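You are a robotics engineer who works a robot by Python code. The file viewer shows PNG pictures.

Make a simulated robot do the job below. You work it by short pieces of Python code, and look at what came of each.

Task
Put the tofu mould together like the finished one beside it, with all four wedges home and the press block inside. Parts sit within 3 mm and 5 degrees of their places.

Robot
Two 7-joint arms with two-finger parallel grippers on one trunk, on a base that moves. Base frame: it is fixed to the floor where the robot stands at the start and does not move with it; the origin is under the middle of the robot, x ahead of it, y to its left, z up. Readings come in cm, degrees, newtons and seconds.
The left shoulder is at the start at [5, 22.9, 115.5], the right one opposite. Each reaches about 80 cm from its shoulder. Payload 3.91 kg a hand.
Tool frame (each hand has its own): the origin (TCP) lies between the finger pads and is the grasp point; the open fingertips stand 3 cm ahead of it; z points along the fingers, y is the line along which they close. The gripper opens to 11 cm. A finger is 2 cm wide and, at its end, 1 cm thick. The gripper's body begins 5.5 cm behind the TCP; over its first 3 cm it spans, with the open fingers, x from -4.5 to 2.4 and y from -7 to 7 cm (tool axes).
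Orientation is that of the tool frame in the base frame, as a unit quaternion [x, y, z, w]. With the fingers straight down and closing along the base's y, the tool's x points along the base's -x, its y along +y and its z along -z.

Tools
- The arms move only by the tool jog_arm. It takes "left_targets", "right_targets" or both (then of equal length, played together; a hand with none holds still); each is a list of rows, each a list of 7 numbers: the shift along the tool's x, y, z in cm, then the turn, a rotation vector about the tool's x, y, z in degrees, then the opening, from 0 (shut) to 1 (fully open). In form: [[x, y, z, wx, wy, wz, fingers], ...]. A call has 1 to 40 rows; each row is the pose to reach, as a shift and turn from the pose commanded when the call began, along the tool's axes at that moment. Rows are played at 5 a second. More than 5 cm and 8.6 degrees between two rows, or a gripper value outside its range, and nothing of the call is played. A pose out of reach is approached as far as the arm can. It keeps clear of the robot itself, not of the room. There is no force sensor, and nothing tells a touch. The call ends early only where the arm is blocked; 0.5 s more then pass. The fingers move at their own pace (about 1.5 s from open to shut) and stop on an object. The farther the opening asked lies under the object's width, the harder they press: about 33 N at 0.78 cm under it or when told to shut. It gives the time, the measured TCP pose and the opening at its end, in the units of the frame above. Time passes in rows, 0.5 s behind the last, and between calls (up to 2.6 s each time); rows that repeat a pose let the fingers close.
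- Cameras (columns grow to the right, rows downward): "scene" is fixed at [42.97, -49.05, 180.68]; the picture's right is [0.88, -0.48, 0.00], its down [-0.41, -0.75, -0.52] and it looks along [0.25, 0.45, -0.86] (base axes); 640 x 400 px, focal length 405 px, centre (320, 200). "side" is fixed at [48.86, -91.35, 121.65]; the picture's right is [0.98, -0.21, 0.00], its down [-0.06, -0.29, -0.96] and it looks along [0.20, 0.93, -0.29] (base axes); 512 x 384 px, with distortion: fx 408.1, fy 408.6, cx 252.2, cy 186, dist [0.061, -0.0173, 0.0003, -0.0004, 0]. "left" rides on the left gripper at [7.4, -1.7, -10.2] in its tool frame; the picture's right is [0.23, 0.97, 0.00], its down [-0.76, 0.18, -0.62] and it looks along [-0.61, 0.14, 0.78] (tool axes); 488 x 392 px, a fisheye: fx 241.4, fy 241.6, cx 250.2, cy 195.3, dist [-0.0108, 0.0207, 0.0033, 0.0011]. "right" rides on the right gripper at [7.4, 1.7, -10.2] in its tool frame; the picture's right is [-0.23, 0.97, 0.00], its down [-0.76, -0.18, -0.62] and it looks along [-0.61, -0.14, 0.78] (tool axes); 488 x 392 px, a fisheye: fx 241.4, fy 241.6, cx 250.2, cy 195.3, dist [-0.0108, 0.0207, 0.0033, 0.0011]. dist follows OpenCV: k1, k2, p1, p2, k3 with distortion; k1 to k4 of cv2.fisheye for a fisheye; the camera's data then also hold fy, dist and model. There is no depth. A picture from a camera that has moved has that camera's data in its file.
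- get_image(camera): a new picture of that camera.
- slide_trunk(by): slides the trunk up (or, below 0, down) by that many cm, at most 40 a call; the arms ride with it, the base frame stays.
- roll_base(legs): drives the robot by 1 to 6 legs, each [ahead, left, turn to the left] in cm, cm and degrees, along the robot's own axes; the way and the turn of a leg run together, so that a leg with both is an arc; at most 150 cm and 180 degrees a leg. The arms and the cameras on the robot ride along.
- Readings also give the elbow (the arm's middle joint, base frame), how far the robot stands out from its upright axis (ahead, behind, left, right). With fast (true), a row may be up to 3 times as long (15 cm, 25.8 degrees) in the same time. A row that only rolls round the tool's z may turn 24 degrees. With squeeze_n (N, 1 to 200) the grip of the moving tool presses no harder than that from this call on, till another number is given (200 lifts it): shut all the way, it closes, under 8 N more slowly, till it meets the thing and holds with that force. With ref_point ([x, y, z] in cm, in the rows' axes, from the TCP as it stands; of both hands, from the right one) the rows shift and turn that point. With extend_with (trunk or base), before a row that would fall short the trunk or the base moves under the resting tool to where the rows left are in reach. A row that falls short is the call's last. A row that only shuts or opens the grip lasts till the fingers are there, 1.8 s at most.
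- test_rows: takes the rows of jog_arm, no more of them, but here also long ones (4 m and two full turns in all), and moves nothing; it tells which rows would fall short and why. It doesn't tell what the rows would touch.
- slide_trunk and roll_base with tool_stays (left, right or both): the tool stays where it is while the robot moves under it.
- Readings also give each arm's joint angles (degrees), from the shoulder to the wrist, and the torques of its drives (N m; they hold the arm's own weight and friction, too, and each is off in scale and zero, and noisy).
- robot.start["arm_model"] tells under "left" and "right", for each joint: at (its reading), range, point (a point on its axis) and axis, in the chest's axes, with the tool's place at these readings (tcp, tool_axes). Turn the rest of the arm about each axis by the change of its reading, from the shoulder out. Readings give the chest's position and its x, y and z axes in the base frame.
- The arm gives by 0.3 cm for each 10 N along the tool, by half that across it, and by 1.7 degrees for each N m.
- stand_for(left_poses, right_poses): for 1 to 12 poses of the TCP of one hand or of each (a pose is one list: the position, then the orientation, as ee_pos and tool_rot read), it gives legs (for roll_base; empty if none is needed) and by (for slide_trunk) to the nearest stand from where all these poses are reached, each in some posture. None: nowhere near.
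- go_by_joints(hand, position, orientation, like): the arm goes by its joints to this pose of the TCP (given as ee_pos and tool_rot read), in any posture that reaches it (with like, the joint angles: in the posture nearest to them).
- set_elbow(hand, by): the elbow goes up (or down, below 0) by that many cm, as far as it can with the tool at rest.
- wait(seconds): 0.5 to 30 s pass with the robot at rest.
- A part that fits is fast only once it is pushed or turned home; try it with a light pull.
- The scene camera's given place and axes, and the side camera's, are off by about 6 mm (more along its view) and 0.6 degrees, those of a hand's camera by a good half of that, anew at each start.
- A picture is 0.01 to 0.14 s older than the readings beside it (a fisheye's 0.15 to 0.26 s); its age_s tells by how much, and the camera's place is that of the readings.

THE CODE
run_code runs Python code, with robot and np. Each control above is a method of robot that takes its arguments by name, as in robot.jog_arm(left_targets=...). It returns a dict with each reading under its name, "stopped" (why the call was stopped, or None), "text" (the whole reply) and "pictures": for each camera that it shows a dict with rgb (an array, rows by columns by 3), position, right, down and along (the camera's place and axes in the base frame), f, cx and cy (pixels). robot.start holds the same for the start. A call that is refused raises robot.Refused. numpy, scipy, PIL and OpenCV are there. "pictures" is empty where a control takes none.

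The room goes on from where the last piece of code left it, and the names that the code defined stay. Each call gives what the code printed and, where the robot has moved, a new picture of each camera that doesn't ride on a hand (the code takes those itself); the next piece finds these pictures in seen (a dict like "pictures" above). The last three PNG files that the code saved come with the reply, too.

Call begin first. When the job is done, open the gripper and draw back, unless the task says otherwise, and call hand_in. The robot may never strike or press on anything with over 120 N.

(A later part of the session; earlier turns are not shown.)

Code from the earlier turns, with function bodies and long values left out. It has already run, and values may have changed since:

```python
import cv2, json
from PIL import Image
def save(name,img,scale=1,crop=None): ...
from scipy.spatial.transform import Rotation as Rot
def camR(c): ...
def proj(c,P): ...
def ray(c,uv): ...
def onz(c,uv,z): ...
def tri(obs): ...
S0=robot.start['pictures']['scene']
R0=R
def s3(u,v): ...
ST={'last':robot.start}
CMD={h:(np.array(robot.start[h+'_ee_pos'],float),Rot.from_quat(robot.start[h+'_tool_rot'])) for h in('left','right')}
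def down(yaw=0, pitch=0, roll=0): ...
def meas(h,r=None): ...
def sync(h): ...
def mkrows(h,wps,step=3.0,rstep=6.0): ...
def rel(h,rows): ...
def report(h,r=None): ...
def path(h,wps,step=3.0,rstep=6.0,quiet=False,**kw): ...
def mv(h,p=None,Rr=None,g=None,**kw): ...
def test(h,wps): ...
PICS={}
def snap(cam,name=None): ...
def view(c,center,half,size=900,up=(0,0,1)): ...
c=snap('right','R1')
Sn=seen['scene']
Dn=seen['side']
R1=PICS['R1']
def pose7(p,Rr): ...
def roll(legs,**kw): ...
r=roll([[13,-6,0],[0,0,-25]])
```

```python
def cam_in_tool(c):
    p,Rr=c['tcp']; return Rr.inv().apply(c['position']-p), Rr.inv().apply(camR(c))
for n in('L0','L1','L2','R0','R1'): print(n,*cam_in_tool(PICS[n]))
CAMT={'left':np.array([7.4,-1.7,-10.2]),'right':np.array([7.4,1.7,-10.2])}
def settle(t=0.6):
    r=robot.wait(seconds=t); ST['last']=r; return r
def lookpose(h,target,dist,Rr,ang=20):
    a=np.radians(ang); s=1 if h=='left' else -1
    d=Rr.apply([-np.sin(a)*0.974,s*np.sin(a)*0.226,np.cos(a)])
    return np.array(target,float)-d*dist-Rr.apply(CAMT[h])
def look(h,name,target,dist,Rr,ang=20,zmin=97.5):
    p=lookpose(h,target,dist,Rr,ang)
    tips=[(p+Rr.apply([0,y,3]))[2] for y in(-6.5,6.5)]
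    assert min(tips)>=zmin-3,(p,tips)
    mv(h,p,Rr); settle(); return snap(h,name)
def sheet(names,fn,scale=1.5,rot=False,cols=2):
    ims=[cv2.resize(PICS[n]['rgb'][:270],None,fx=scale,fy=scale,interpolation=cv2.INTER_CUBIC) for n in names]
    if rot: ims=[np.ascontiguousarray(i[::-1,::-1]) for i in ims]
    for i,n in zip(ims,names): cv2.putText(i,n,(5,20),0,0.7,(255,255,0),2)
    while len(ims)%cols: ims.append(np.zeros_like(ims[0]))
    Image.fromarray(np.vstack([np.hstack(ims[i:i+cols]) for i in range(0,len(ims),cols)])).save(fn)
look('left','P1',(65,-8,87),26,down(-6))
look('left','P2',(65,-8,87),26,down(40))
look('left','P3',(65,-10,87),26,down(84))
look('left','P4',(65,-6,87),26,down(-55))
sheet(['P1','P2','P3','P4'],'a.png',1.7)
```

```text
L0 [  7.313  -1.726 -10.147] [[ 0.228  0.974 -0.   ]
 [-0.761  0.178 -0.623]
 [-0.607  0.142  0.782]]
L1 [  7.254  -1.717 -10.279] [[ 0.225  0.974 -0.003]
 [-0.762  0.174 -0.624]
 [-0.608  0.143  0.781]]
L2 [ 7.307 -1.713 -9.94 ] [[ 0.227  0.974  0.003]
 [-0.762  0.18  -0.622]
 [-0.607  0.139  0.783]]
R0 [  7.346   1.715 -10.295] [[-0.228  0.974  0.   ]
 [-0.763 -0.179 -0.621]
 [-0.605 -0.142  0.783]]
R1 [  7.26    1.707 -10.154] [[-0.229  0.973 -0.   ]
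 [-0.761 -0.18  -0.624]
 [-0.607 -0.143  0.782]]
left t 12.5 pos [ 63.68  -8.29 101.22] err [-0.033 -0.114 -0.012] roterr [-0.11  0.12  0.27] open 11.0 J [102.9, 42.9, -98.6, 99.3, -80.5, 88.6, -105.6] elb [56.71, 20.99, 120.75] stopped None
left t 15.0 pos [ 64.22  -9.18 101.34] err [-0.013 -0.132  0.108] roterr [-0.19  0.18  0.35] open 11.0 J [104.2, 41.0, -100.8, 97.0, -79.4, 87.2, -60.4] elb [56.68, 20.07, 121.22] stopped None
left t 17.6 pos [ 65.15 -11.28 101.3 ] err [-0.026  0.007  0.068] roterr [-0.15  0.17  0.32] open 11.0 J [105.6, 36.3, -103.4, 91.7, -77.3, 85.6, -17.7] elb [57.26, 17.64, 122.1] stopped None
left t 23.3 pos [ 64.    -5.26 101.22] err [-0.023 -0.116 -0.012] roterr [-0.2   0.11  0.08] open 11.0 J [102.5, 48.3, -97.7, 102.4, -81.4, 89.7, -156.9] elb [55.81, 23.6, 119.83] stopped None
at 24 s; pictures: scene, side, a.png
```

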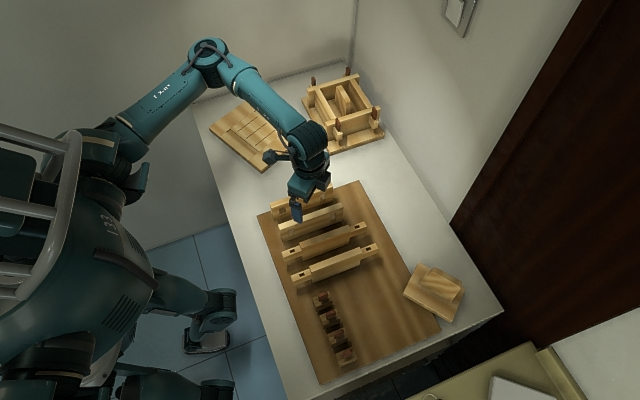

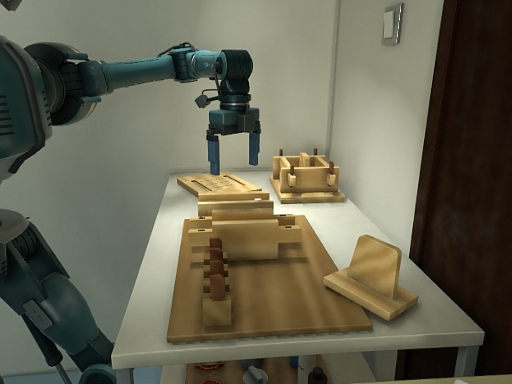

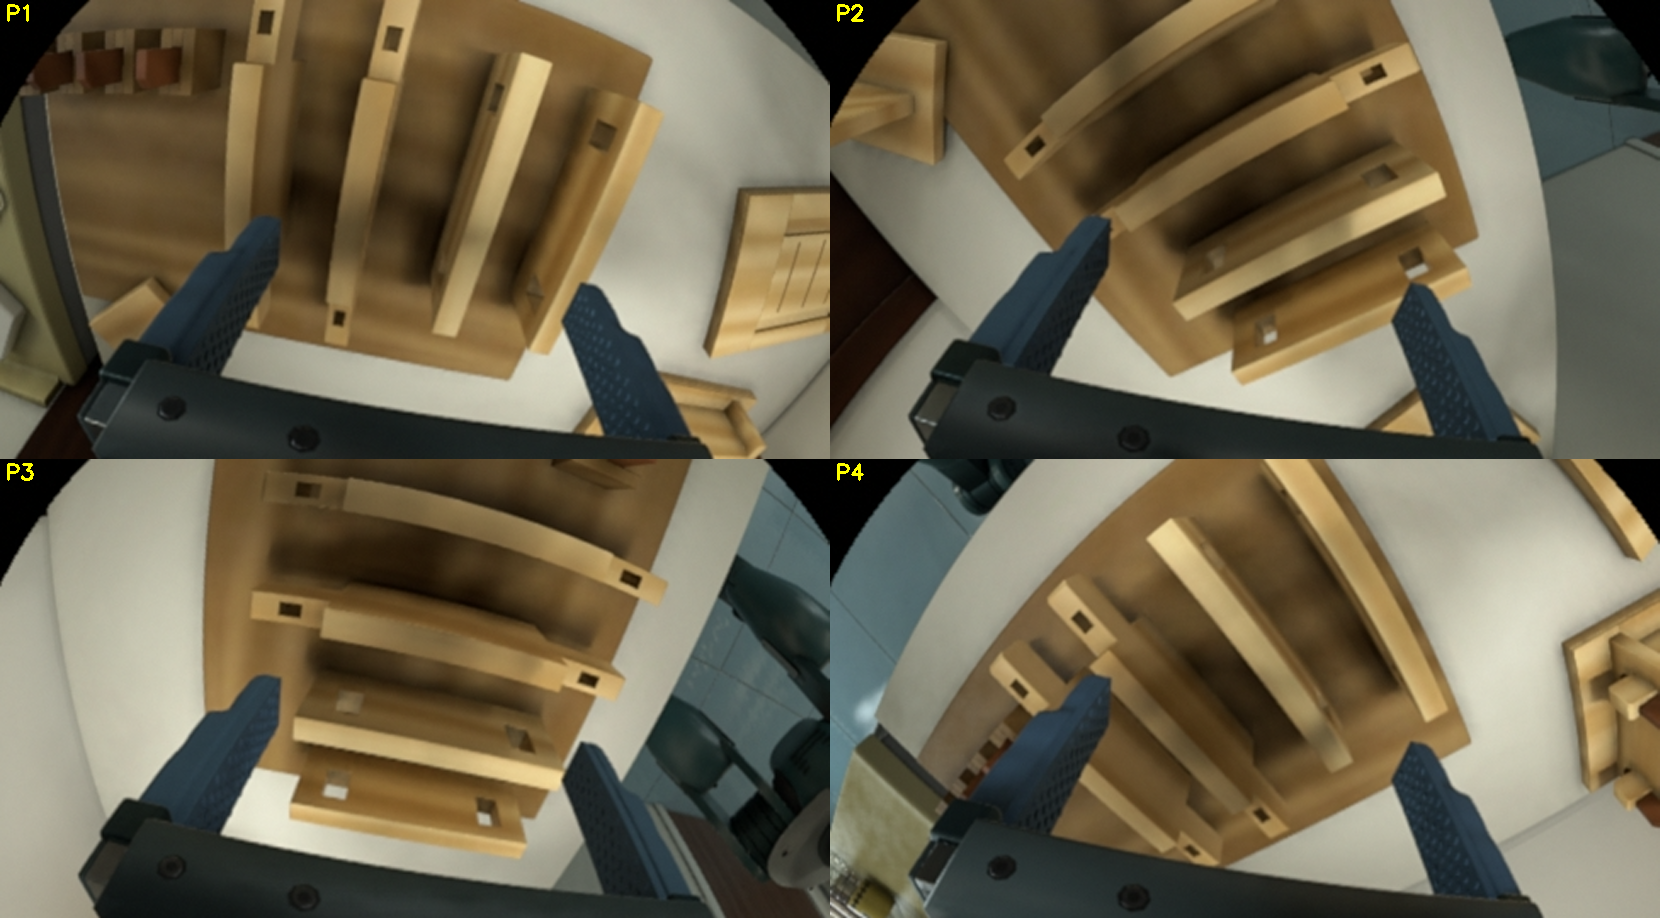

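```python
def snap(cam,name=None):
    c=robot.get_image(camera=cam)['pictures'][cam]; c=dict(c); c['cam']=cam
    if cam in('left','right'): c['tcp']=meas(cam); c['open']=ST['last'][cam+'_opening']; c['cmd']=CMD[cam]
    if name: PICS[name]=c
    return c
look('left','W1',(57,-29,87),22,down(-6))
look('left','W2',(57,-29,87),22,down(-60))
look('left','P5',(64,-14,87),29,down(-6))
look('left','P6',(65,-2,87),29,down(-6))
look('left','B1',(65,31,84),27,down(18))
look('left','B2',(65,31,84),27,down(63))
look('left','B3',(65,31,84),27,down(108))
for n in ['P1','P2','P3','P4','W1','W2','P5','P6','B1','B2','B3']:
    c=PICS[n]; a,b=cam_in_tool(c); s=''
    if 'cmd' in c:
        a2,b2=cam_in_tool(dict(c,tcp=c['cmd'])); s=f'{a2} {b2[2]} {b2[0]}'
    print(n,a,b[2],b[0],'|',s)
sheet(['W1','W2','P5','P6'],'a.png',1.7)
sheet(['B1','B2','B3'],'b.png',1.7)
```

```text
Traceback (most recent call last):
  File "code10", line 7, in <module>
    look('left','W1',(57,-29,87),22,down(-6))
    ~~~~^^^^^^^^^^^^^^^^^^^^^^^^^^^^^^^^^^^^^
  File "code9", line 15, in look
    assert min(tips)>=zmin-3,(p,tips)
           ^^^^^^^^^^^^^^^^^
AssertionError: (array([ 57.071, -29.008,  97.473]), [np.float64(94.47323765728999), np.float64(94.47323765728999)])
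at 24 s; pictures: none, as the robot has not moved
```

```python
look('left','W1',(57,-29,87),23,down(-6))
look('left','W2',(57,-29,87),23,down(-60))
look('left','P5',(64,-14,87),29,down(-6))
look('left','P6',(65,-2,87),29,down(-6))
look('left','B1',(65,31,84),27,down(18))
look('left','B2',(65,31,84),27,down(63))
look('left','B3',(65,31,84),27,down(108))
for n in ['P1','P2','P3','P4','W1','W2','P5','P6','B1','B2','B3']:
    c=PICS[n]; a,b=cam_in_tool(c); s=''
    if 'cmd' in c:
        a2,b2=cam_in_tool(dict(c,tcp=c['cmd'])); s=f'{a2} {b2[2]} {b2[0]}'
    print(n,a,b[2],b[0],'|',s)
sheet(['W1','W2','P5','P6'],'a.png',1.7)
sheet(['B1','B2','B3'],'b.png',1.7)
```

```text
left t 26.2 pos [ 56.66 -29.18  98.55] err [-0.071 -0.13   0.137] roterr [ 0.    0.   -0.07] open 11.0 J [97.7, 5.0, -97.8, 72.7, -80.5, 85.6, -94.8] elb [55.32, 0.42, 119.5] stopped None
left t 29.0 pos [ 56.86 -29.03  98.53] err [ 0.058 -0.218  0.117] roterr [-0.2   0.11 -0.16] open 11.0 J [97.6, 5.6, -96.8, 73.1, -80.9, 86.3, -148.9] elb [55.8, 1.02, 119.21] stopped None
left t 31.7 pos [ 61.69 -14.26 104.15] err [-0.005  0.042  0.099] roterr [-0.35 -0.1   0.16] open 11.0 J [105.7, 32.3, -97.5, 93.9, -76.7, 89.8, -100.6] elb [57.01, 15.6, 122.84] stopped None
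left t 33.8 pos [ 62.74  -2.29 104.04] err [ 0.045  0.012 -0.011] roterr [-0.23  0.01 -0.07] open 11.0 J [107.7, 53.8, -98.3, 107.4, -78.3, 92.4, -108.4] elb [54.09, 26.68, 121.32] stopped None
left t 37.0 pos [63.63 30.13 99.15] err [ 0.027 -0.009 -0.022] roterr [-0.36  0.06  0.06] open 11.0 J [102.8, 101.0, -95.1, 104.5, -90.0, 97.8, -133.8] elb [36.25, 42.41, 113.92] stopped None
left t 39.9 pos [64.55 29.32 99.23] err [-0.071 -0.084  0.058] roterr [-0.29 -0.18 -0.07] open 11.0 J [103.0, 98.7, -95.5, 103.1, -90.0, 97.4, -88.0] elb [37.46, 42.02, 113.99] stopped None
left t 42.5 pos [65.73 29.43 99.1 ] err [-0.131 -0.173 -0.072] roterr [-0.16 -0.03  0.39] open 11.0 J [99.6, 96.6, -93.0, 99.9, -89.7, 96.5, -43.8] elb [38.7, 41.69, 114.38] stopped None
P1 [  7.347  -1.635 -10.148] [-0.607  0.143  0.782] [ 0.228  0.974 -0.001] | 
P2 [  7.237  -1.739 -10.007] [-0.607  0.14   0.782] [ 0.225  0.974 -0.   ] | 
P3 [  7.499  -1.923 -10.033] [-0.607  0.142  0.782] [0.229 0.974 0.001] | 
P4 [  7.309  -1.741 -10.151] [-0.605  0.144  0.783] [ 0.228  0.974 -0.003] | 
W1 [  7.255  -1.798 -10.12 ] [-0.607  0.141  0.782] [ 0.225  0.974 -0.   ] | [  7.307  -1.954 -10.267] [-0.607  0.142  0.782] [ 0.228  0.974 -0.   ]
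W2 [  7.415  -1.654 -10.169] [-0.608  0.143  0.781] [ 0.228  0.974 -0.001] | [  7.213  -1.669 -10.277] [-0.609  0.14   0.781] [0.228 0.974 0.003]
P5 [  7.339  -1.571 -10.135] [-0.609  0.142  0.781] [ 0.227  0.974 -0.   ] | [  7.291  -1.759 -10.199] [-0.609  0.14   0.781] [0.228 0.974 0.004]
P6 [  7.339  -1.762 -10.195] [-0.608  0.141  0.781] [ 0.226  0.974 -0.001] | [  7.337  -1.704 -10.169] [-0.608  0.139  0.782] [0.226 0.974 0.003]
B1 [  7.463  -1.717 -10.129] [-0.607  0.143  0.782] [ 0.227  0.974 -0.002] | [  7.415  -1.712 -10.118] [-0.605  0.138  0.784] [0.226 0.974 0.003]
B2 [  7.417  -1.95  -10.077] [-0.606  0.143  0.782] [ 0.227  0.974 -0.002] | [  7.507  -1.86  -10.148] [-0.604  0.138  0.785] [0.226 0.974 0.002]
B3 [  7.462  -2.074 -10.18 ] [-0.606  0.141  0.783] [ 0.227  0.974 -0.   ] | [  7.543  -1.912 -10.118] [-0.604  0.144  0.784] [ 0.23   0.973 -0.001]
at 43 s; pictures: scene, side, a.png, b.png
```

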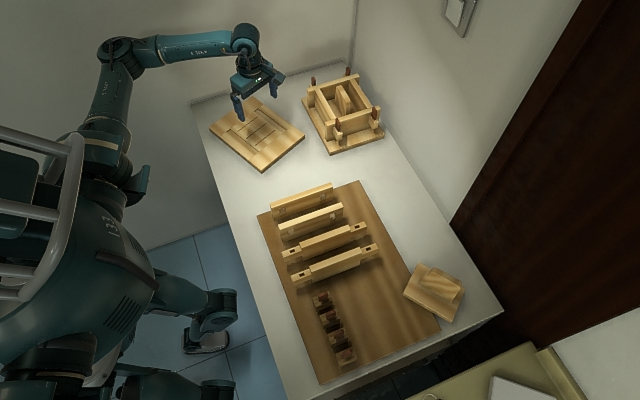

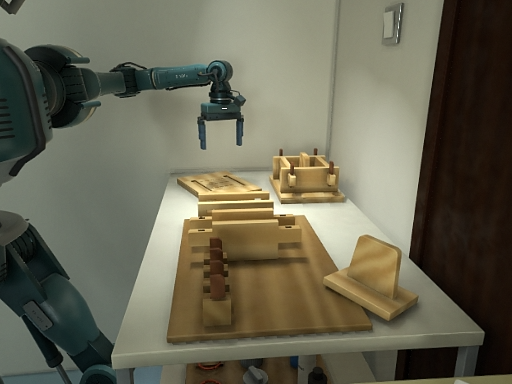

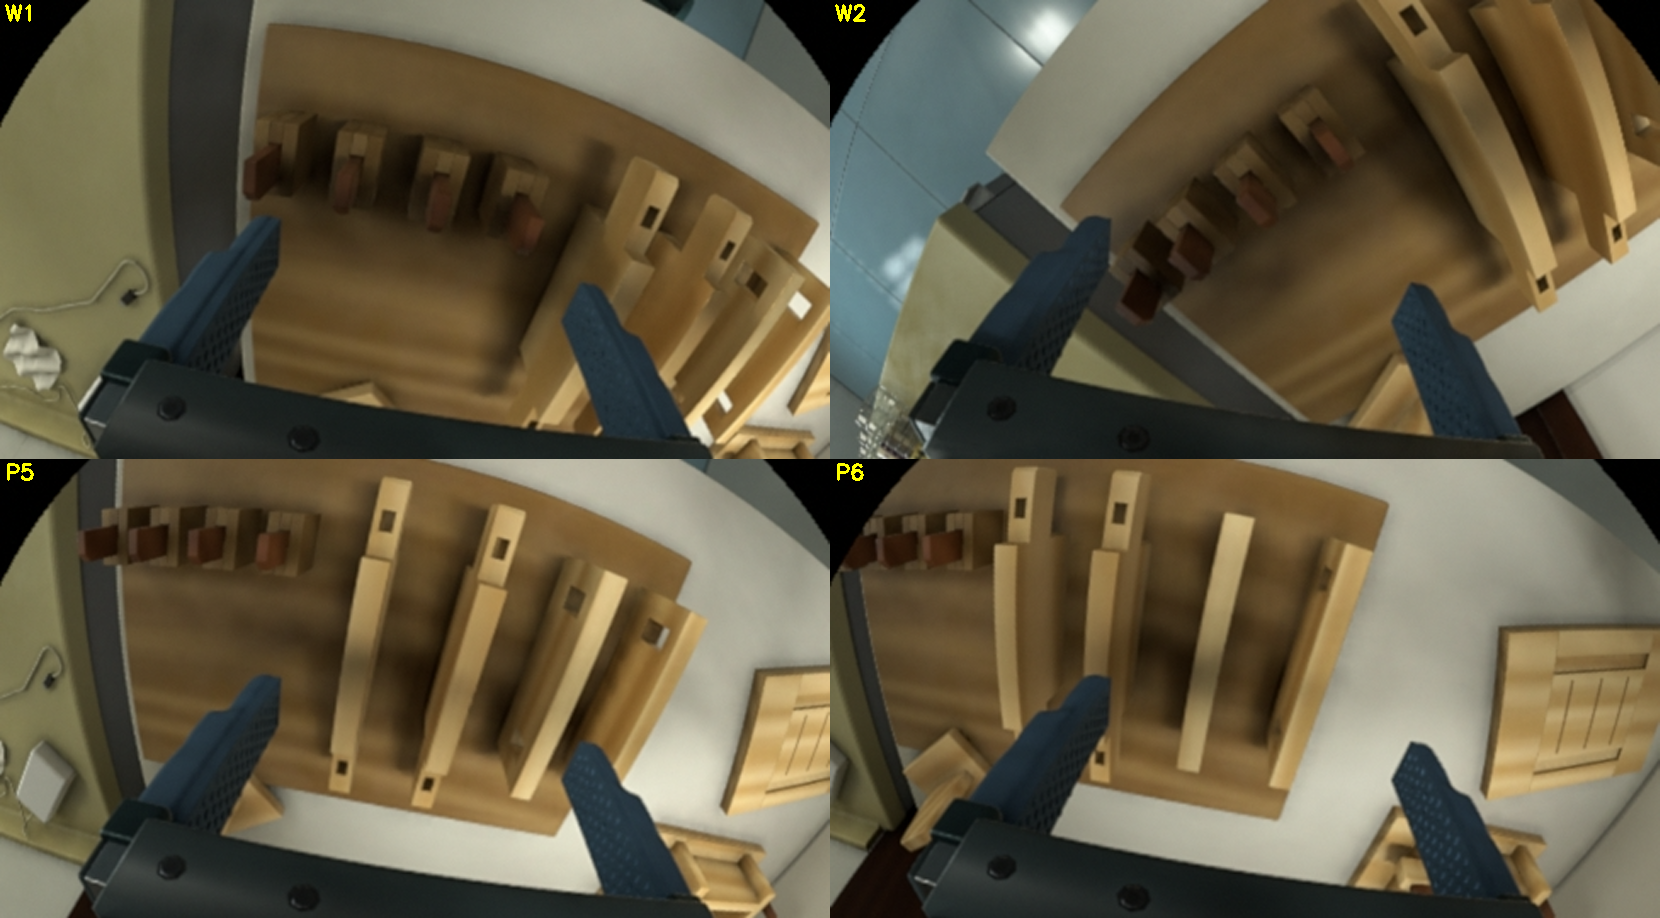

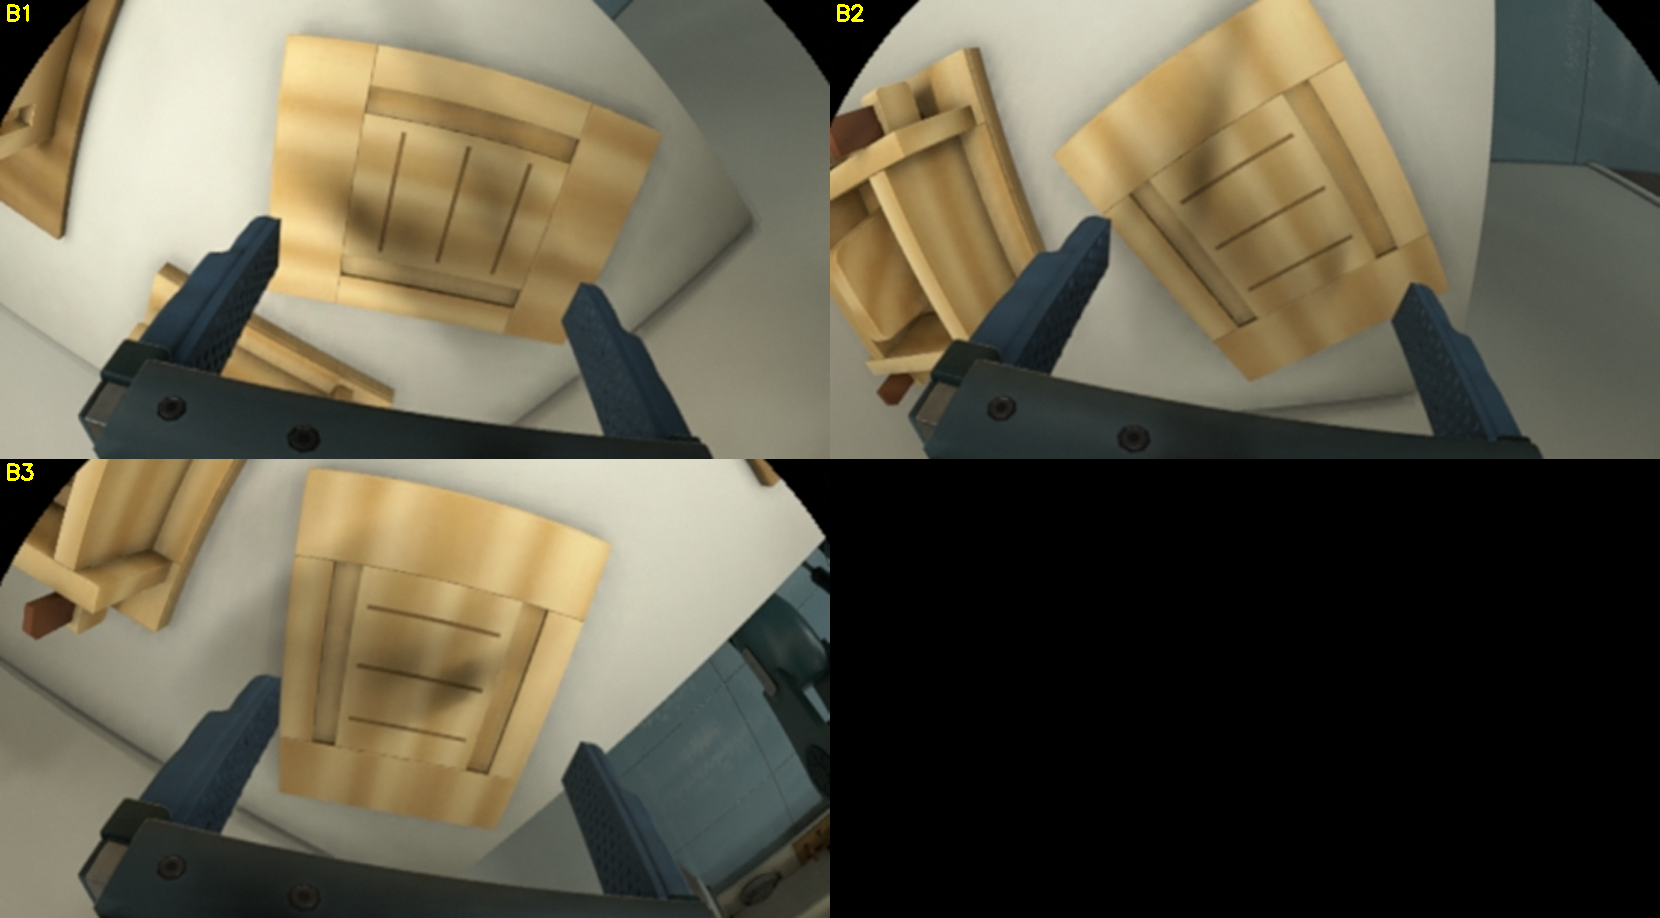

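```python
def sp(u,v,scale=1.7,W=488,H=270):
    # sheet pixel -> picture pixel
    w=int(round(W*scale)); h=int(round(H*scale))
    return ((u%w+.5)/scale-.5,(v%h+.5)/scale-.5)
def T(*obs):
    P,res=tri([(PICS[n],np.array(sp(u,v))) for n,u,v in obs]); print(P,[tuple(r) for r in np.array(res).tolist()]); return P
print('base corners')
b1=T(('B1',288,35),('B3',611,545))
b2=T(('B1',661,133),('B3',497,829),('B2',1447,290))
b3=T(('B1',564,344),('B3',278,791),('B2',1252,381))
b4=T(('B2',1054,155),('B3',309,468))
print('grooves')
T(('B1',370,86),('B3',549,611),('B2',1310,77)); T(('B1',364,113),('B3',522,601),('B2',1283,96))
T(('B1',579,141),('B3',489,774),('B2',1398,250)); T(('B1',570,163),('B3',467,770),('B2',1376,258))
T(('B1',341,275),('B3',334,560),('B2',1130,194)); T(('B1',515,307),('B3',312,741),('B2',1238,328))
print('side A (nearest wedges)')
T(('P5',363,557),('P6',994,544),('P1',232,62)); T(('P5',389,560),('P6',1016,545),('P1',262,64))
T(('P5',384,477),('P6',1012,467)); T(('P5',387,520),('P6',1020,508),('P1',266,21),('P3',631,579)); T(('P5',342,767),('P3',308,490),('P2',1035,147))
print('side B')
T(('P5',479,582),('P6',1092,550),('P1',364,79));T(('P5',507,589),('P6',1119,551),('P1',394,83))
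T(('P5',500,548),('P6',1119,513),('P1',394,39),('P3',588,680)); T(('P5',427,785),('P3',290,610),('P1',339,318),('P6',1100,758))
T(('P3',252,591),('P1',324,343),('P5',411,805)); T(('P3',321,637),('P1',355,305))
print('end C')
T(('P6',1225,514),('P1',522,53),('P4',1146,539));T(('P6',1254,517),('P1',552,63),('P4',1172,517));T(('P6',1177,769),('P1',432,331),('P4',1329,772));T(('P6',1199,772),('P1',456,336),('P4',1352,763))
print('end D')
T(('P6',1372,551),('P1',663,114),('P5',708,621));T(('P6',1287,790),('P1',548,355),('P4',1448,712))
print('board')
T(('P6',1389,503),('P1',653,59),('P5',692,562));T(('P6',1279,819),('P1',510,379),('P5',556,835),('P4',1470,742))
```

```text
base corners
[59.592 17.777 83.143] [(-1.8, -1.1), (-1.6, 1.2)]
[51.817 41.138 83.446] [(-1.9, -1.2), (-1.4, 1.3), (0.9, -0.3)]
[69.935 48.104 82.334] [(-0.5, -1.5), (-0.2, 1.0), (-0.8, 0.5)]
[77.741 23.629 82.825] [(-0.3, -0.4), (-0.1, 0.6)]
grooves
[60.164 23.873 83.173] [(-1.7, -2.4), (-0.7, 0.8), (-1.0, 1.6)]
[61.97  24.504 83.034] [(-0.9, -1.2), (-1.1, 1.7), (-1.0, -0.6)]
[55.999 36.722 83.479] [(-1.7, -2.1), (-1.3, 1.8), (-0.3, -0.0)]
[57.586 37.372 83.113] [(-1.5, -1.6), (-1.0, 0.9), (0.2, 0.6)]
[73.593 28.396 82.649] [(-1.3, -1.6), (-1.2, 1.4), (-0.4, 0.6)]
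[69.241 41.627 82.532] [(-1.2, -1.0), (-1.2, 0.9), (0.7, 0.2)]
side A (nearest wedges)
[ 56.835 -18.331  91.777] [(0.3, -0.6), (-0.3, 0.1), (0.0, 0.6)]
[ 56.999 -16.961  91.409] [(0.4, 0.1), (0.1, -0.5), (-0.6, 0.5)]
[ 52.306 -17.832  90.286] [(0.3, -0.4), (-0.1, 0.4)]
[ 54.761 -17.697  89.454] [(-1.9, -0.8), (0.6, -0.8), (-1.6, 0.9), (-1.4, 2.4)]
[ 72.34  -19.665  89.434] [(-1.8, -0.8), (-0.6, 2.6), (-0.3, 0.4)]
side B
[ 57.581 -11.985  91.506] [(0.7, 0.1), (0.6, -0.1), (-1.4, -0.1)]
[ 57.665 -10.459  91.544] [(0.1, -0.3), (-0.2, 0.1), (0.1, 0.2)]
[ 55.51  -11.07   89.466] [(-1.6, -1.1), (1.2, -0.3), (-2.4, 0.2), (-1.1, 2.4)]
[ 73.145 -13.023  89.399] [(-0.9, -1.4), (-1.0, 2.4), (-1.3, 0.4), (0.5, 0.0)]
[ 75.508 -14.055  89.251] [(-1.4, 2.6), (-0.4, -0.4), (-1.2, -0.9)]
[ 71.193 -11.842  90.126] [(-1.4, 1.5), (-1.1, -1.3)]
end C
[55.374 -4.839 90.94 ] [(0.9, 0.2), (-1.0, 1.6), (-1.8, -1.0)]
[55.454 -3.256 90.648] [(1.3, 1.1), (-1.2, 1.0), (-2.2, -1.1)]
[72.26  -6.693 90.994] [(0.6, -0.4), (-0.3, 1.1), (-0.7, -0.3)]
[72.386 -5.135 91.125] [(0.3, 0.6), (-0.3, 1.3), (-1.3, -1.5)]
end D
[56.17   3.106 91.402] [(-0.1, 0.6), (-0.0, 0.1), (0.3, -0.6)]
[73.069  1.344 91.288] [(1.4, 0.7), (-0.6, 1.2), (-2.2, -1.1)]
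board
[52.59   5.756 83.772] [(0.1, 0.3), (-0.5, 0.1), (0.4, -0.3)]
[82.769  2.503 83.664] [(0.2, 0.4), (-0.4, 0.6), (0.2, 0.1), (-0.8, -1.0)]
at 43 s; pictures: none, as the robot has not moved
```

```python
def vsheet(items,fn,size=560,cols=3):
    ims=[]
    for it in items:
        n,ctr,half=it[:3]; up=it[3] if len(it)>3 else (0,0,1)
        v=view(PICS[n],ctr,half,size,up); im=v['rgb'].copy(); cv2.putText(im,n,(5,20),0,0.7,(255,255,0),2); ims.append(im)
    while len(ims)%cols: ims.append(np.zeros_like(ims[0]))
    Image.fromarray(np.vstack([np.hstack(ims[i:i+cols]) for i in range(0,len(ims),cols)])).save(fn)
vsheet([('W1',(55,-17.5,88),5),('W2',(55,-17.5,88),5),('P4',(55,-11,88),5),('P3',(58,-5.5,87),5),('P5',(58,-5.5,87),5),('L1',(59,2.5,87),5)],'a.png')
vsheet([('W1',(57,-24,87),4),('W1',(56,-37,87),4),('W2',(56,-33,87),4),('P1',(57,-24,87),4),('P5',(57,-26,87),5),('R0',(56.5,-30,87),8)],'b.png')
```

```text
at 43 s; pictures: a.png, b.png
```

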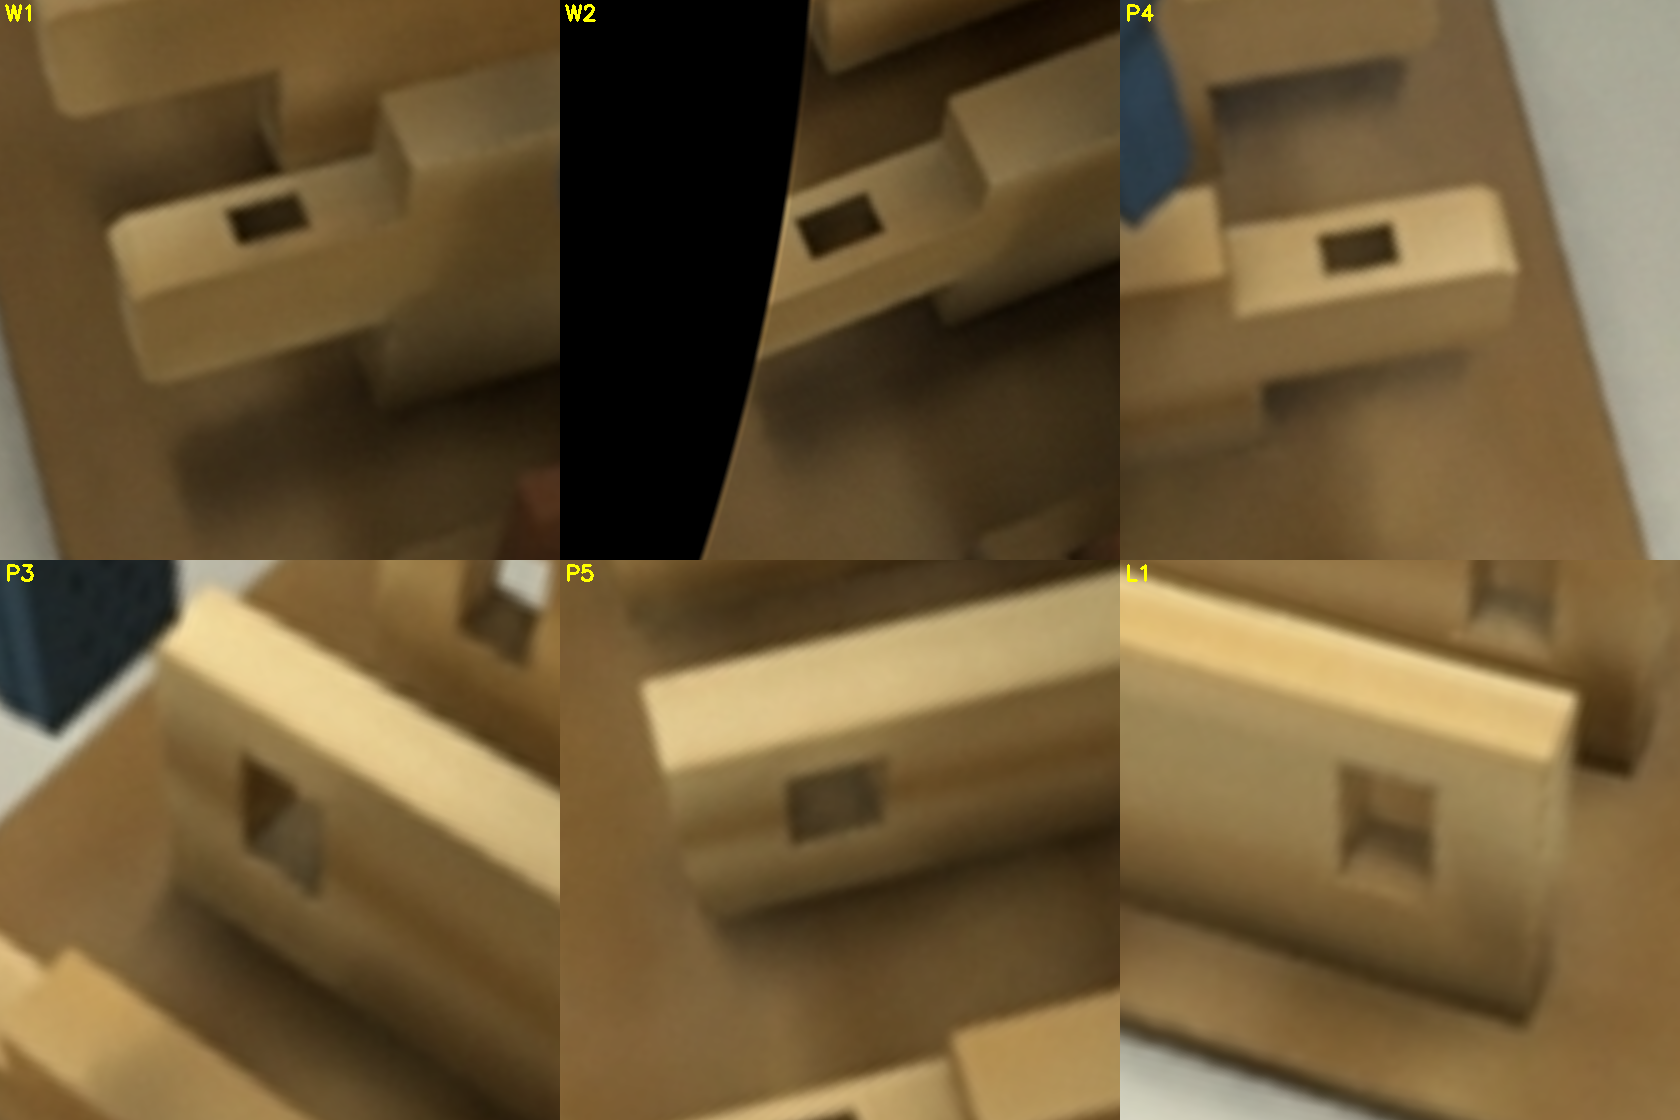

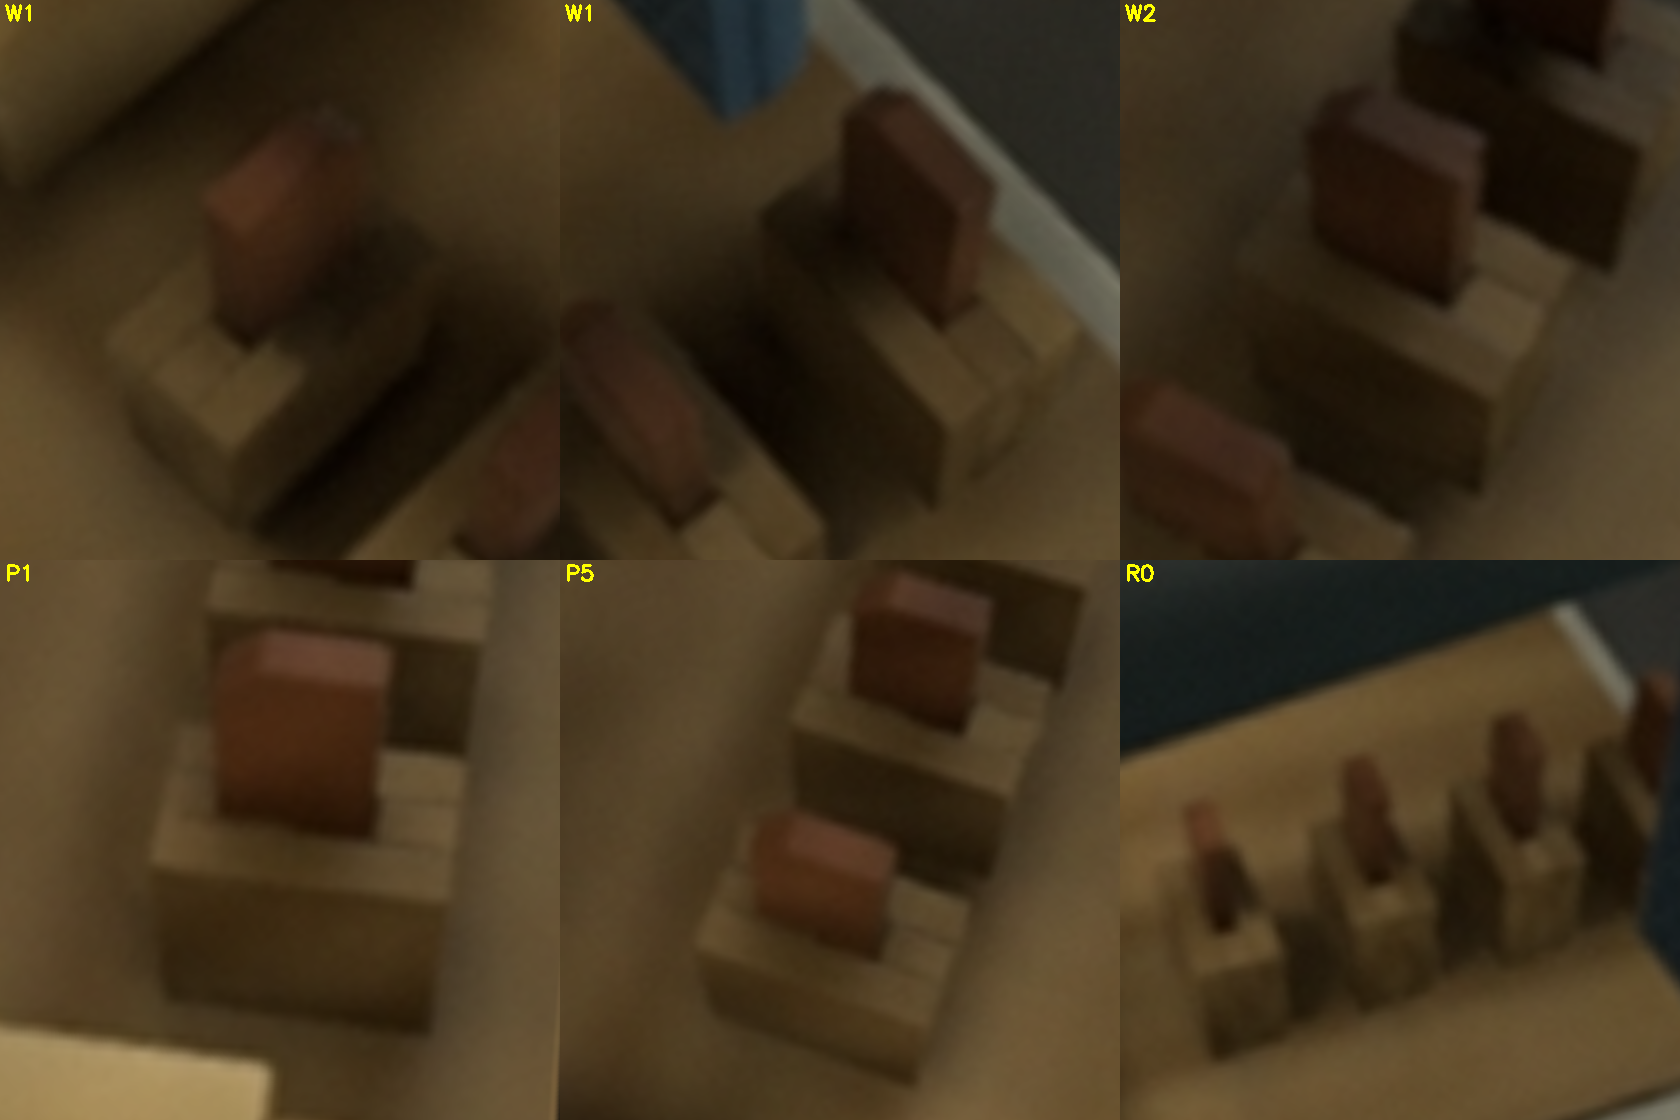

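```python
from scipy.ndimage import map_coordinates, gaussian_filter
PAR=dict(t=1.6,Ls=13.6,Hs=7.8,Lt=4.7,tz0=3.0,tz1=5.7,sl0=1.45,sl1=2.75,sw=0.85,
         Le=17.0,He=7.4,mx=5.6,mw=1.9,mz0=2.4,mz1=5.3,
         BL=24.6,BW=19.0,BH=1.4,gx=5.9,gw=1.9,gL=13.8,gd=0.5,bL=45,bW=30.3)
OBJ={}
def addobj(n,kind,x,y,z,yaw,pitch=0,roll=0,frame='world'):
    OBJ[n]=dict(kind=kind,frame=frame)
    for k,v in zip(('x','y','z','yaw','pitch','roll'),(x,y,z,yaw,pitch,roll)): PAR[n+'.'+k]=float(v)
def opose(n,P=None):
    P=P or PAR
    return np.array([P[n+'.x'],P[n+'.y'],P[n+'.z']]),Rot.from_euler('ZYX',[P[n+'.yaw'],P[n+'.pitch'],P[n+'.roll']],degrees=True)
def rectz(x0,x1,y0,y1,z): return [((x0,y0,z),(x1,y0,z)),((x0,y1,z),(x1,y1,z)),((x0,y0,z),(x0,y1,z)),((x1,y0,z),(x1,y1,z))]
def recty(x0,x1,z0,z1,y): return [((x0,y,z0),(x1,y,z0)),((x0,y,z1),(x1,y,z1)),((x0,y,z0),(x0,y,z1)),((x1,y,z0),(x1,y,z1))]
def verts(x0,x1,y0,y1,z0,z1): return [((x,y,z0),(x,y,z1)) for x in(x0,x1) for y in(y0,y1)]
def bx(x0,x1,y0,y1,z0,z1): return ((min(x0,x1),min(y0,y1),z0),(max(x0,x1),max(y0,y1),z1))
SH={}
def sh_side(P):
    h=P['t']/2; a=P['Ls']/2; E=rectz(-a,a,-h,h,P['Hs'])+rectz(-a,a,-h,h,0)[:2]; B=[bx(-a,a,-h,h,0,P['Hs'])]
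    for s in(-1,1):
        e=a+P['Lt']
        E+=verts(s*a,s*a,-h,h,P['tz1'],P['Hs'])[:2]+verts(s*a,s*a,-h,h,0,P['tz0'])[:2]
        E+=rectz(s*a,s*(e-.3),-h,h,P['tz1'])[:2]+rectz(s*a,s*(e-.3),-h,h,P['tz0'])[:2]
        E+=[((s*e,-h+.2,P['tz1']),(s*e,h-.2,P['tz1']))]
        E+=rectz(s*(a+P['sl0']),s*(a+P['sl1']),-P['sw']/2,P['sw']/2,P['tz1'])
        B.append(bx(s*a,s*e,-h,h,P['tz0'],P['tz1']))
    return E,B
def sh_end(P):
    h=P['t']/2; a=P['Le']/2; E=rectz(-a,a,-h,h,P['He'])+rectz(-a,a,-h,h,0)+verts(-a,a,-h,h,0,P['He'])
    m0=P['mx']-P['mw']/2; m1=P['mx']+P['mw']/2
    for s in(-1,1):
        for y in(-h,h): E+=recty(s*m0,s*m1,P['mz0'],P['mz1'],y)
    return E,[bx(-a,a,-h,h,0,P['He'])]
def sh_base(P):   # origin on the top face, x along the grooves
    a=P['BL']/2;b=P['BW']/2; E=rectz(-a,a,-b,b,0)+rectz(-a,a,-b,b,-P['BH'])
    for s in(-1,1): E+=rectz(-P['gL']/2,P['gL']/2,s*(P['gx']-P['gw']/2),s*(P['gx']+P['gw']/2),0)
    return E,[bx(-a,a,-b,b,-P['BH'],0)]
def sh_board(P):
    a=P['bW']/2;b=P['bL']/2; return rectz(-a,a,-b,b,0),[bx(-a,a,-b,b,-.6,0)]
SH.update(side=sh_side,end=sh_end,base=sh_base,board=sh_board)
addobj('A','side',63.6,-18.6,83.7,-6.3); addobj('B','side',64.35,-12.05,83.7,-6.3)
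addobj('C','end',63.85,-4.95,83.7,-6.3); addobj('D','end',64.55,1.45,83.7,-6.3)
addobj('base','base',64.8,32.6,83.2,108.3,0,0); addobj('board','board',65.2,-18.2,83.7,-6.3)
for cam in('left','right','scene','side'):
    for k in 'xyzabc': PAR[cam+'#'+k]=0.
def vcam(n,P=None):
    P=P or PAR; c=PICS[n]; cam=c['cam']; M=camR(c)
    U,_,Vt=np.linalg.svd(M); M=U@Vt; pos=np.array(c['position'],float)
    dp=np.array([P.get(n+'@'+k,0.) for k in 'xyz']); dr=np.array([P.get(n+'@'+k,0.) for k in 'abc'])
    dR=Rot.from_rotvec(np.radians(dr)).as_matrix(); M=M@dR.T; pos=pos+dp      # this view's error (world axes)
    mp=np.array([P[cam+'#'+k] for k in 'xyz']); mr=np.array([P[cam+'#'+k] for k in 'abc'])
    pos=pos+mp@M; M=Rot.from_rotvec(np.radians(mr)).as_matrix().T@M               # mount error (camera axes)
    v=dict(c); v['position']=pos; v['right'],v['down'],v['along']=M
    return v
# nominal camera in tool
def _nom(s):
    al=np.array([-0.607,s*0.142,0.782]); al/=np.linalg.norm(al); rg=np.array([s*0.2272,0.9738,0]); rg-=al*(rg@al); rg/=np.linalg.norm(rg)
    return np.array([rg,np.cross(al,rg),al])
NOM={'left':_nom(1),'right':_nom(-1)}; CAMT={'left':np.array([7.36,-1.72,-10.15]),'right':np.array([7.36,1.72,-10.15])}
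def vtool(n,P=None):
    """TCP pose implied by a view (with its fitted error)"""
    P=P or PAR; c=PICS[n]; M=camR(c); U,_,Vt=np.linalg.svd(M); M=U@Vt
    dp=np.array([P.get(n+'@'+k,0.) for k in 'xyz']); dr=np.array([P.get(n+'@'+k,0.) for k in 'abc'])
    M=M@Rot.from_rotvec(np.radians(dr)).as_matrix().T
    Rr=Rot.from_matrix(M.T@NOM[c['cam']]); return c['position']+dp-Rr.apply(CAMT[c['cam']]),Rr
def wpose(o,n,P=None):
    p,Rr=opose(o,P)
    if OBJ[o]['frame']=='tool':
        tp,tR=vtool(n,P); return tp+tR.apply(p),tR*Rr
    return p,Rr
def rmask(c):
    if 'mask' in c: return c['mask']
    im=gaussian_filter(c['rgb'].astype(float),(1,1,0))
    m=(im[...,2]-im[...,0]>0)|(im.max(2)<14)
    if c['cam'] in('left','right'):
        H,W=m.shape; mm=np.zeros((H,W),np.uint8)
        poly=np.array([(45,245),(75,198),(100,200),(200,228),(300,246),(415,256),(460,392),(0,392)])
        if c['cam']=='right': poly=np.array([(80,290),(100,238),(250,222),(370,198),(415,188),(488,300),(488,392),(40,392)])
        cv2.fillPoly(mm,[poly.astype(np.int32)],1); m|=mm>0
    c['mask']=cv2.dilate(m.astype(np.uint8),np.ones((7,7),np.uint8))>0
    return c['mask']
def samples(n,objs,occ=None,ds=0.3,P=None):
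    P=P or PAR; v=vcam(n,P); out=[]; solids=[]
    for o in set(objs)|set(occ or []):
        p,Rr=wpose(o,n,P); solids.append((p,Rr,SH[OBJ[o]['kind']](P)[1]))
    msk=rmask(PICS[n]); H,W=msk.shape
    for o in objs:
        p,Rr=wpose(o,n,P); E=np.array(SH[OBJ[o]['kind']](P)[0],float); ei=[];tt=[]
        for i,(a,b) in enumerate(E):
            Ln=np.linalg.norm(b-a); mg=min(0.22,Ln*.35); k=max(1,int((Ln-2*mg)/ds)+1)
            t=(np.linspace(mg,Ln-mg,k) if k>1 else np.array([Ln/2]))/Ln; ei+=[i]*k; tt+=list(t)
        ei=np.array(ei);tt=np.array(tt)
        X=Rr.apply(E[ei,0]*(1-tt[:,None])+E[ei,1]*tt[:,None])+p; Dv=Rr.apply(E[ei,1]-E[ei,0]); Dv/=np.linalg.norm(Dv,axis=1)[:,None]
        ok=(X-v['position'])@v['along']>0.5
        for sp_,sR,Bs in solids:
            O=sR.inv().apply(v['position']-sp_); Q=sR.inv().apply(X-sp_); d=Q-O; d[np.abs(d)<1e-9]=1e-9
            for lo,hi in Bs:
                t0=(np.array(lo)+.015-O)/d; t1=(np.array(hi)-.015-O)/d
                tn=np.minimum(t0,t1).max(1); tf=np.maximum(t0,t1).min(1)
                ok&=~((tn<tf)&(tn<1)&(tf>0))
        uv=proj(v,X); tg=proj(v,X+.02*Dv)-uv; ln=np.linalg.norm(tg,axis=1); tg/=np.maximum(ln,1e-9)[:,None]
        ok&=(uv[:,0]>4)&(uv[:,0]<W-5)&(uv[:,1]>4)&(uv[:,1]<H-5)
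        iu=np.clip(uv.round().astype(int),0,[W-1,H-1]); ok&=~msk[iu[:,1],iu[:,0]]
        wt=np.sqrt(np.clip(ln/.02*ds/3,0.05,1))
        out.append(dict(o=o,ei=ei[ok],t=tt[ok],uv=uv[ok],nr=np.stack([-tg[ok,1],tg[ok,0]],1),wt=wt[ok]))
    return out
def match(n,S,rad,gmin=3.0):
    c=PICS[n]
    if 'fim' not in c: c['fim']=gaussian_filter(c['rgb'].astype(float),(.5,.5,0))
    im=c['fim']; s=np.arange(-rad-.5,rad+.51,.25)
    for d in S:
        if len(d['t'])==0: d['tg']=d['uv']; d['w']=d['wt']; continue
        tg=np.stack([d['nr'][:,1],-d['nr'][:,0]],1); prof=0
        for a in(-1,0,1):
            pts=d['uv'][:,None]+s[None,:,None]*d['nr'][:,None]+a*tg[:,None]
            prof=prof+np.stack([map_coordinates(im[...,k],[pts[...,1],pts[...,0]],order=1,mode='nearest') for k in range(3)],-1)/3
        g=np.linalg.norm(prof[:,4:]-prof[:,:-4],axis=2)/np.sqrt(3); ss=s[2:-2]
        pk=np.zeros_like(g,bool); pk[:,1:-1]=(g[:,1:-1]>=g[:,:-2])&(g[:,1:-1]>g[:,2:])
        sc=np.where(pk,g*np.exp(-.5*(ss/(rad*.8))**2),0); j=np.clip(sc.argmax(1),1,len(ss)-2); i=np.arange(len(j))
        y0,y1,y2=g[i,j-1],g[i,j],g[i,j+1]; off=ss[j]+.25*np.clip(.5*(y0-y2)/np.minimum(y0-2*y1+y2,-1e-9),-1,1)
        good=(sc.max(1)>0)&(y1>gmin)
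        d['tg']=d['uv']+off[:,None]*d['nr']; d['w']=d['wt']*good*np.sqrt(np.clip(y1/15,0,1))
    return S
def fit(views,free,rads=(4,3,2,2),priors=None,vs=(0.07,0.12),ds=0.3,occ=None,ties=None,verbose=True,sig=0.8):
    """views: {picture: [objects]}"""
    priors=dict(priors or {}); free=list(free)
    for n in views:
        if vs and PICS[n]['cam'] in('left','right'):
            for k in 'xyzabc':
                PAR.setdefault(n+'@'+k,0.); free.append(n+'@'+k); priors.setdefault(n+'@'+k,(0,vs[0] if k in 'xyz' else vs[1]))
    for k in free:
        if '#' in k: priors.setdefault(k,(0,(.3 if k[-1] in 'xyz' else .4)*(1 if k[:4] in('left','righ') else 2.5)))
        priors.setdefault(k,(PAR[k],2.0))
    pm=np.array([priors[k][0] for k in free]); ps=np.array([priors[k][1] for k in free])
    def setp(x):
        P=dict(PAR); P.update(zip(free,x))
        if ties: ties(P)
        return P
    for rad in rads:
        M={n:match(n,samples(n,ob,occ(n) if callable(occ) else occ,ds),rad) for n,ob in views.items()}
        def rv(n,P,Es):
            v=vcam(n,P); r=[]
            for d in M[n]:
                if len(d['t'])==0: continue
                k=OBJ[d['o']]['kind']
                if k not in Es: Es[k]=np.array(SH[k](P)[0],float)
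                E=Es[k]; p,Rr=wpose(d['o'],n,P); t=d['t'][:,None]
                X=Rr.apply(E[d['ei'],0]*(1-t)+E[d['ei'],1]*t)+p
                r.append(((proj(v,X)-d['tg'])*d['nr']).sum(1))
            return np.concatenate(r) if r else np.zeros(0)
        W={n:np.concatenate([d['w'] for d in M[n]]) for n in views}
        x=np.array([PAR[k] for k in free]); P=setp(x); Es={}
        r0={n:rv(n,P,Es) for n in views}; J={n:np.zeros((len(r0[n]),len(free))) for n in views}
        for i,k in enumerate(free):
            x2=x.copy(); x2[i]+=1e-3; P2=setp(x2); Es={}
            for n in([k.split('@')[0]] if '@' in k else views):
                if n in views: J[n][:,i]=(rv(n,P2,Es)-r0[n])/1e-3
        r=np.concatenate([r0[n] for n in views]); Jm=np.vstack([J[n] for n in views]); w=np.concatenate([W[n] for n in views]); dx=np.zeros(len(x))
        for it in range(12):
            e=r+Jm@dx; ww=(w/sig)**2/(1+(e/max(.4,rad/4))**2)
            Hh=Jm.T@(Jm*ww[:,None])+np.diag(1/ps**2); dx=-np.linalg.solve(Hh,Jm.T@(ww*r)+(x-pm)/ps**2)
        PAR.update(setp(x+dx)); e=r+Jm@dx
    sd=np.sqrt(np.diag(np.linalg.inv(Hh)))
    if verbose:
        print('n',int((w>0).sum()),'med|e|',np.median(np.abs(e[w>0])).round(3))
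        print('  '.join(f'{k}={PAR[k]:.3f}({s:.3f})' for k,s in zip(free,sd) if '@' not in k))
    return M
def overlay(n,objs,ctr=None,half=None,size=800,occ=None,up=(0,0,1),ds=0.15,scale=3):
    v=vcam(n); S=samples(n,objs,occ,ds)
    if ctr is None:
        im=cv2.resize(v['rgb'][:270],None,fx=scale,fy=scale,interpolation=cv2.INTER_CUBIC); f=lambda uv:(uv+.5)*scale-.5
    else:
        w=view(v,ctr,half,size,up); im=w['rgb'].copy(); f=lambda uv:proj(w,v['position']+ray(v,uv))
    for d in S:
        if len(d['t']):
            for q in f(d['uv']):
                if np.all(np.abs(q)<5000): cv2.circle(im,(int(q[0]*16),int(q[1]*16)),16,(0,60,255),-1,cv2.LINE_AA,4)
    cv2.putText(im,n,(5,20),0,0.7,(255,255,0),2)
    return im
def tile(ims,fn,cols=2):
    ims=list(ims)
    while len(ims)%cols: ims.append(np.zeros_like(ims[0]))
    Image.fromarray(np.vstack([np.hstack(ims[i:i+cols]) for i in range(0,len(ims),cols)])).save(fn)
parts=['A','B','C','D','board']
tile([overlay(n,parts+['base'],scale=1.8) for n in('P1','P3','P5','B1','B3','L1')],'a.png')
```

```text
at 43 s; pictures: a.png
```

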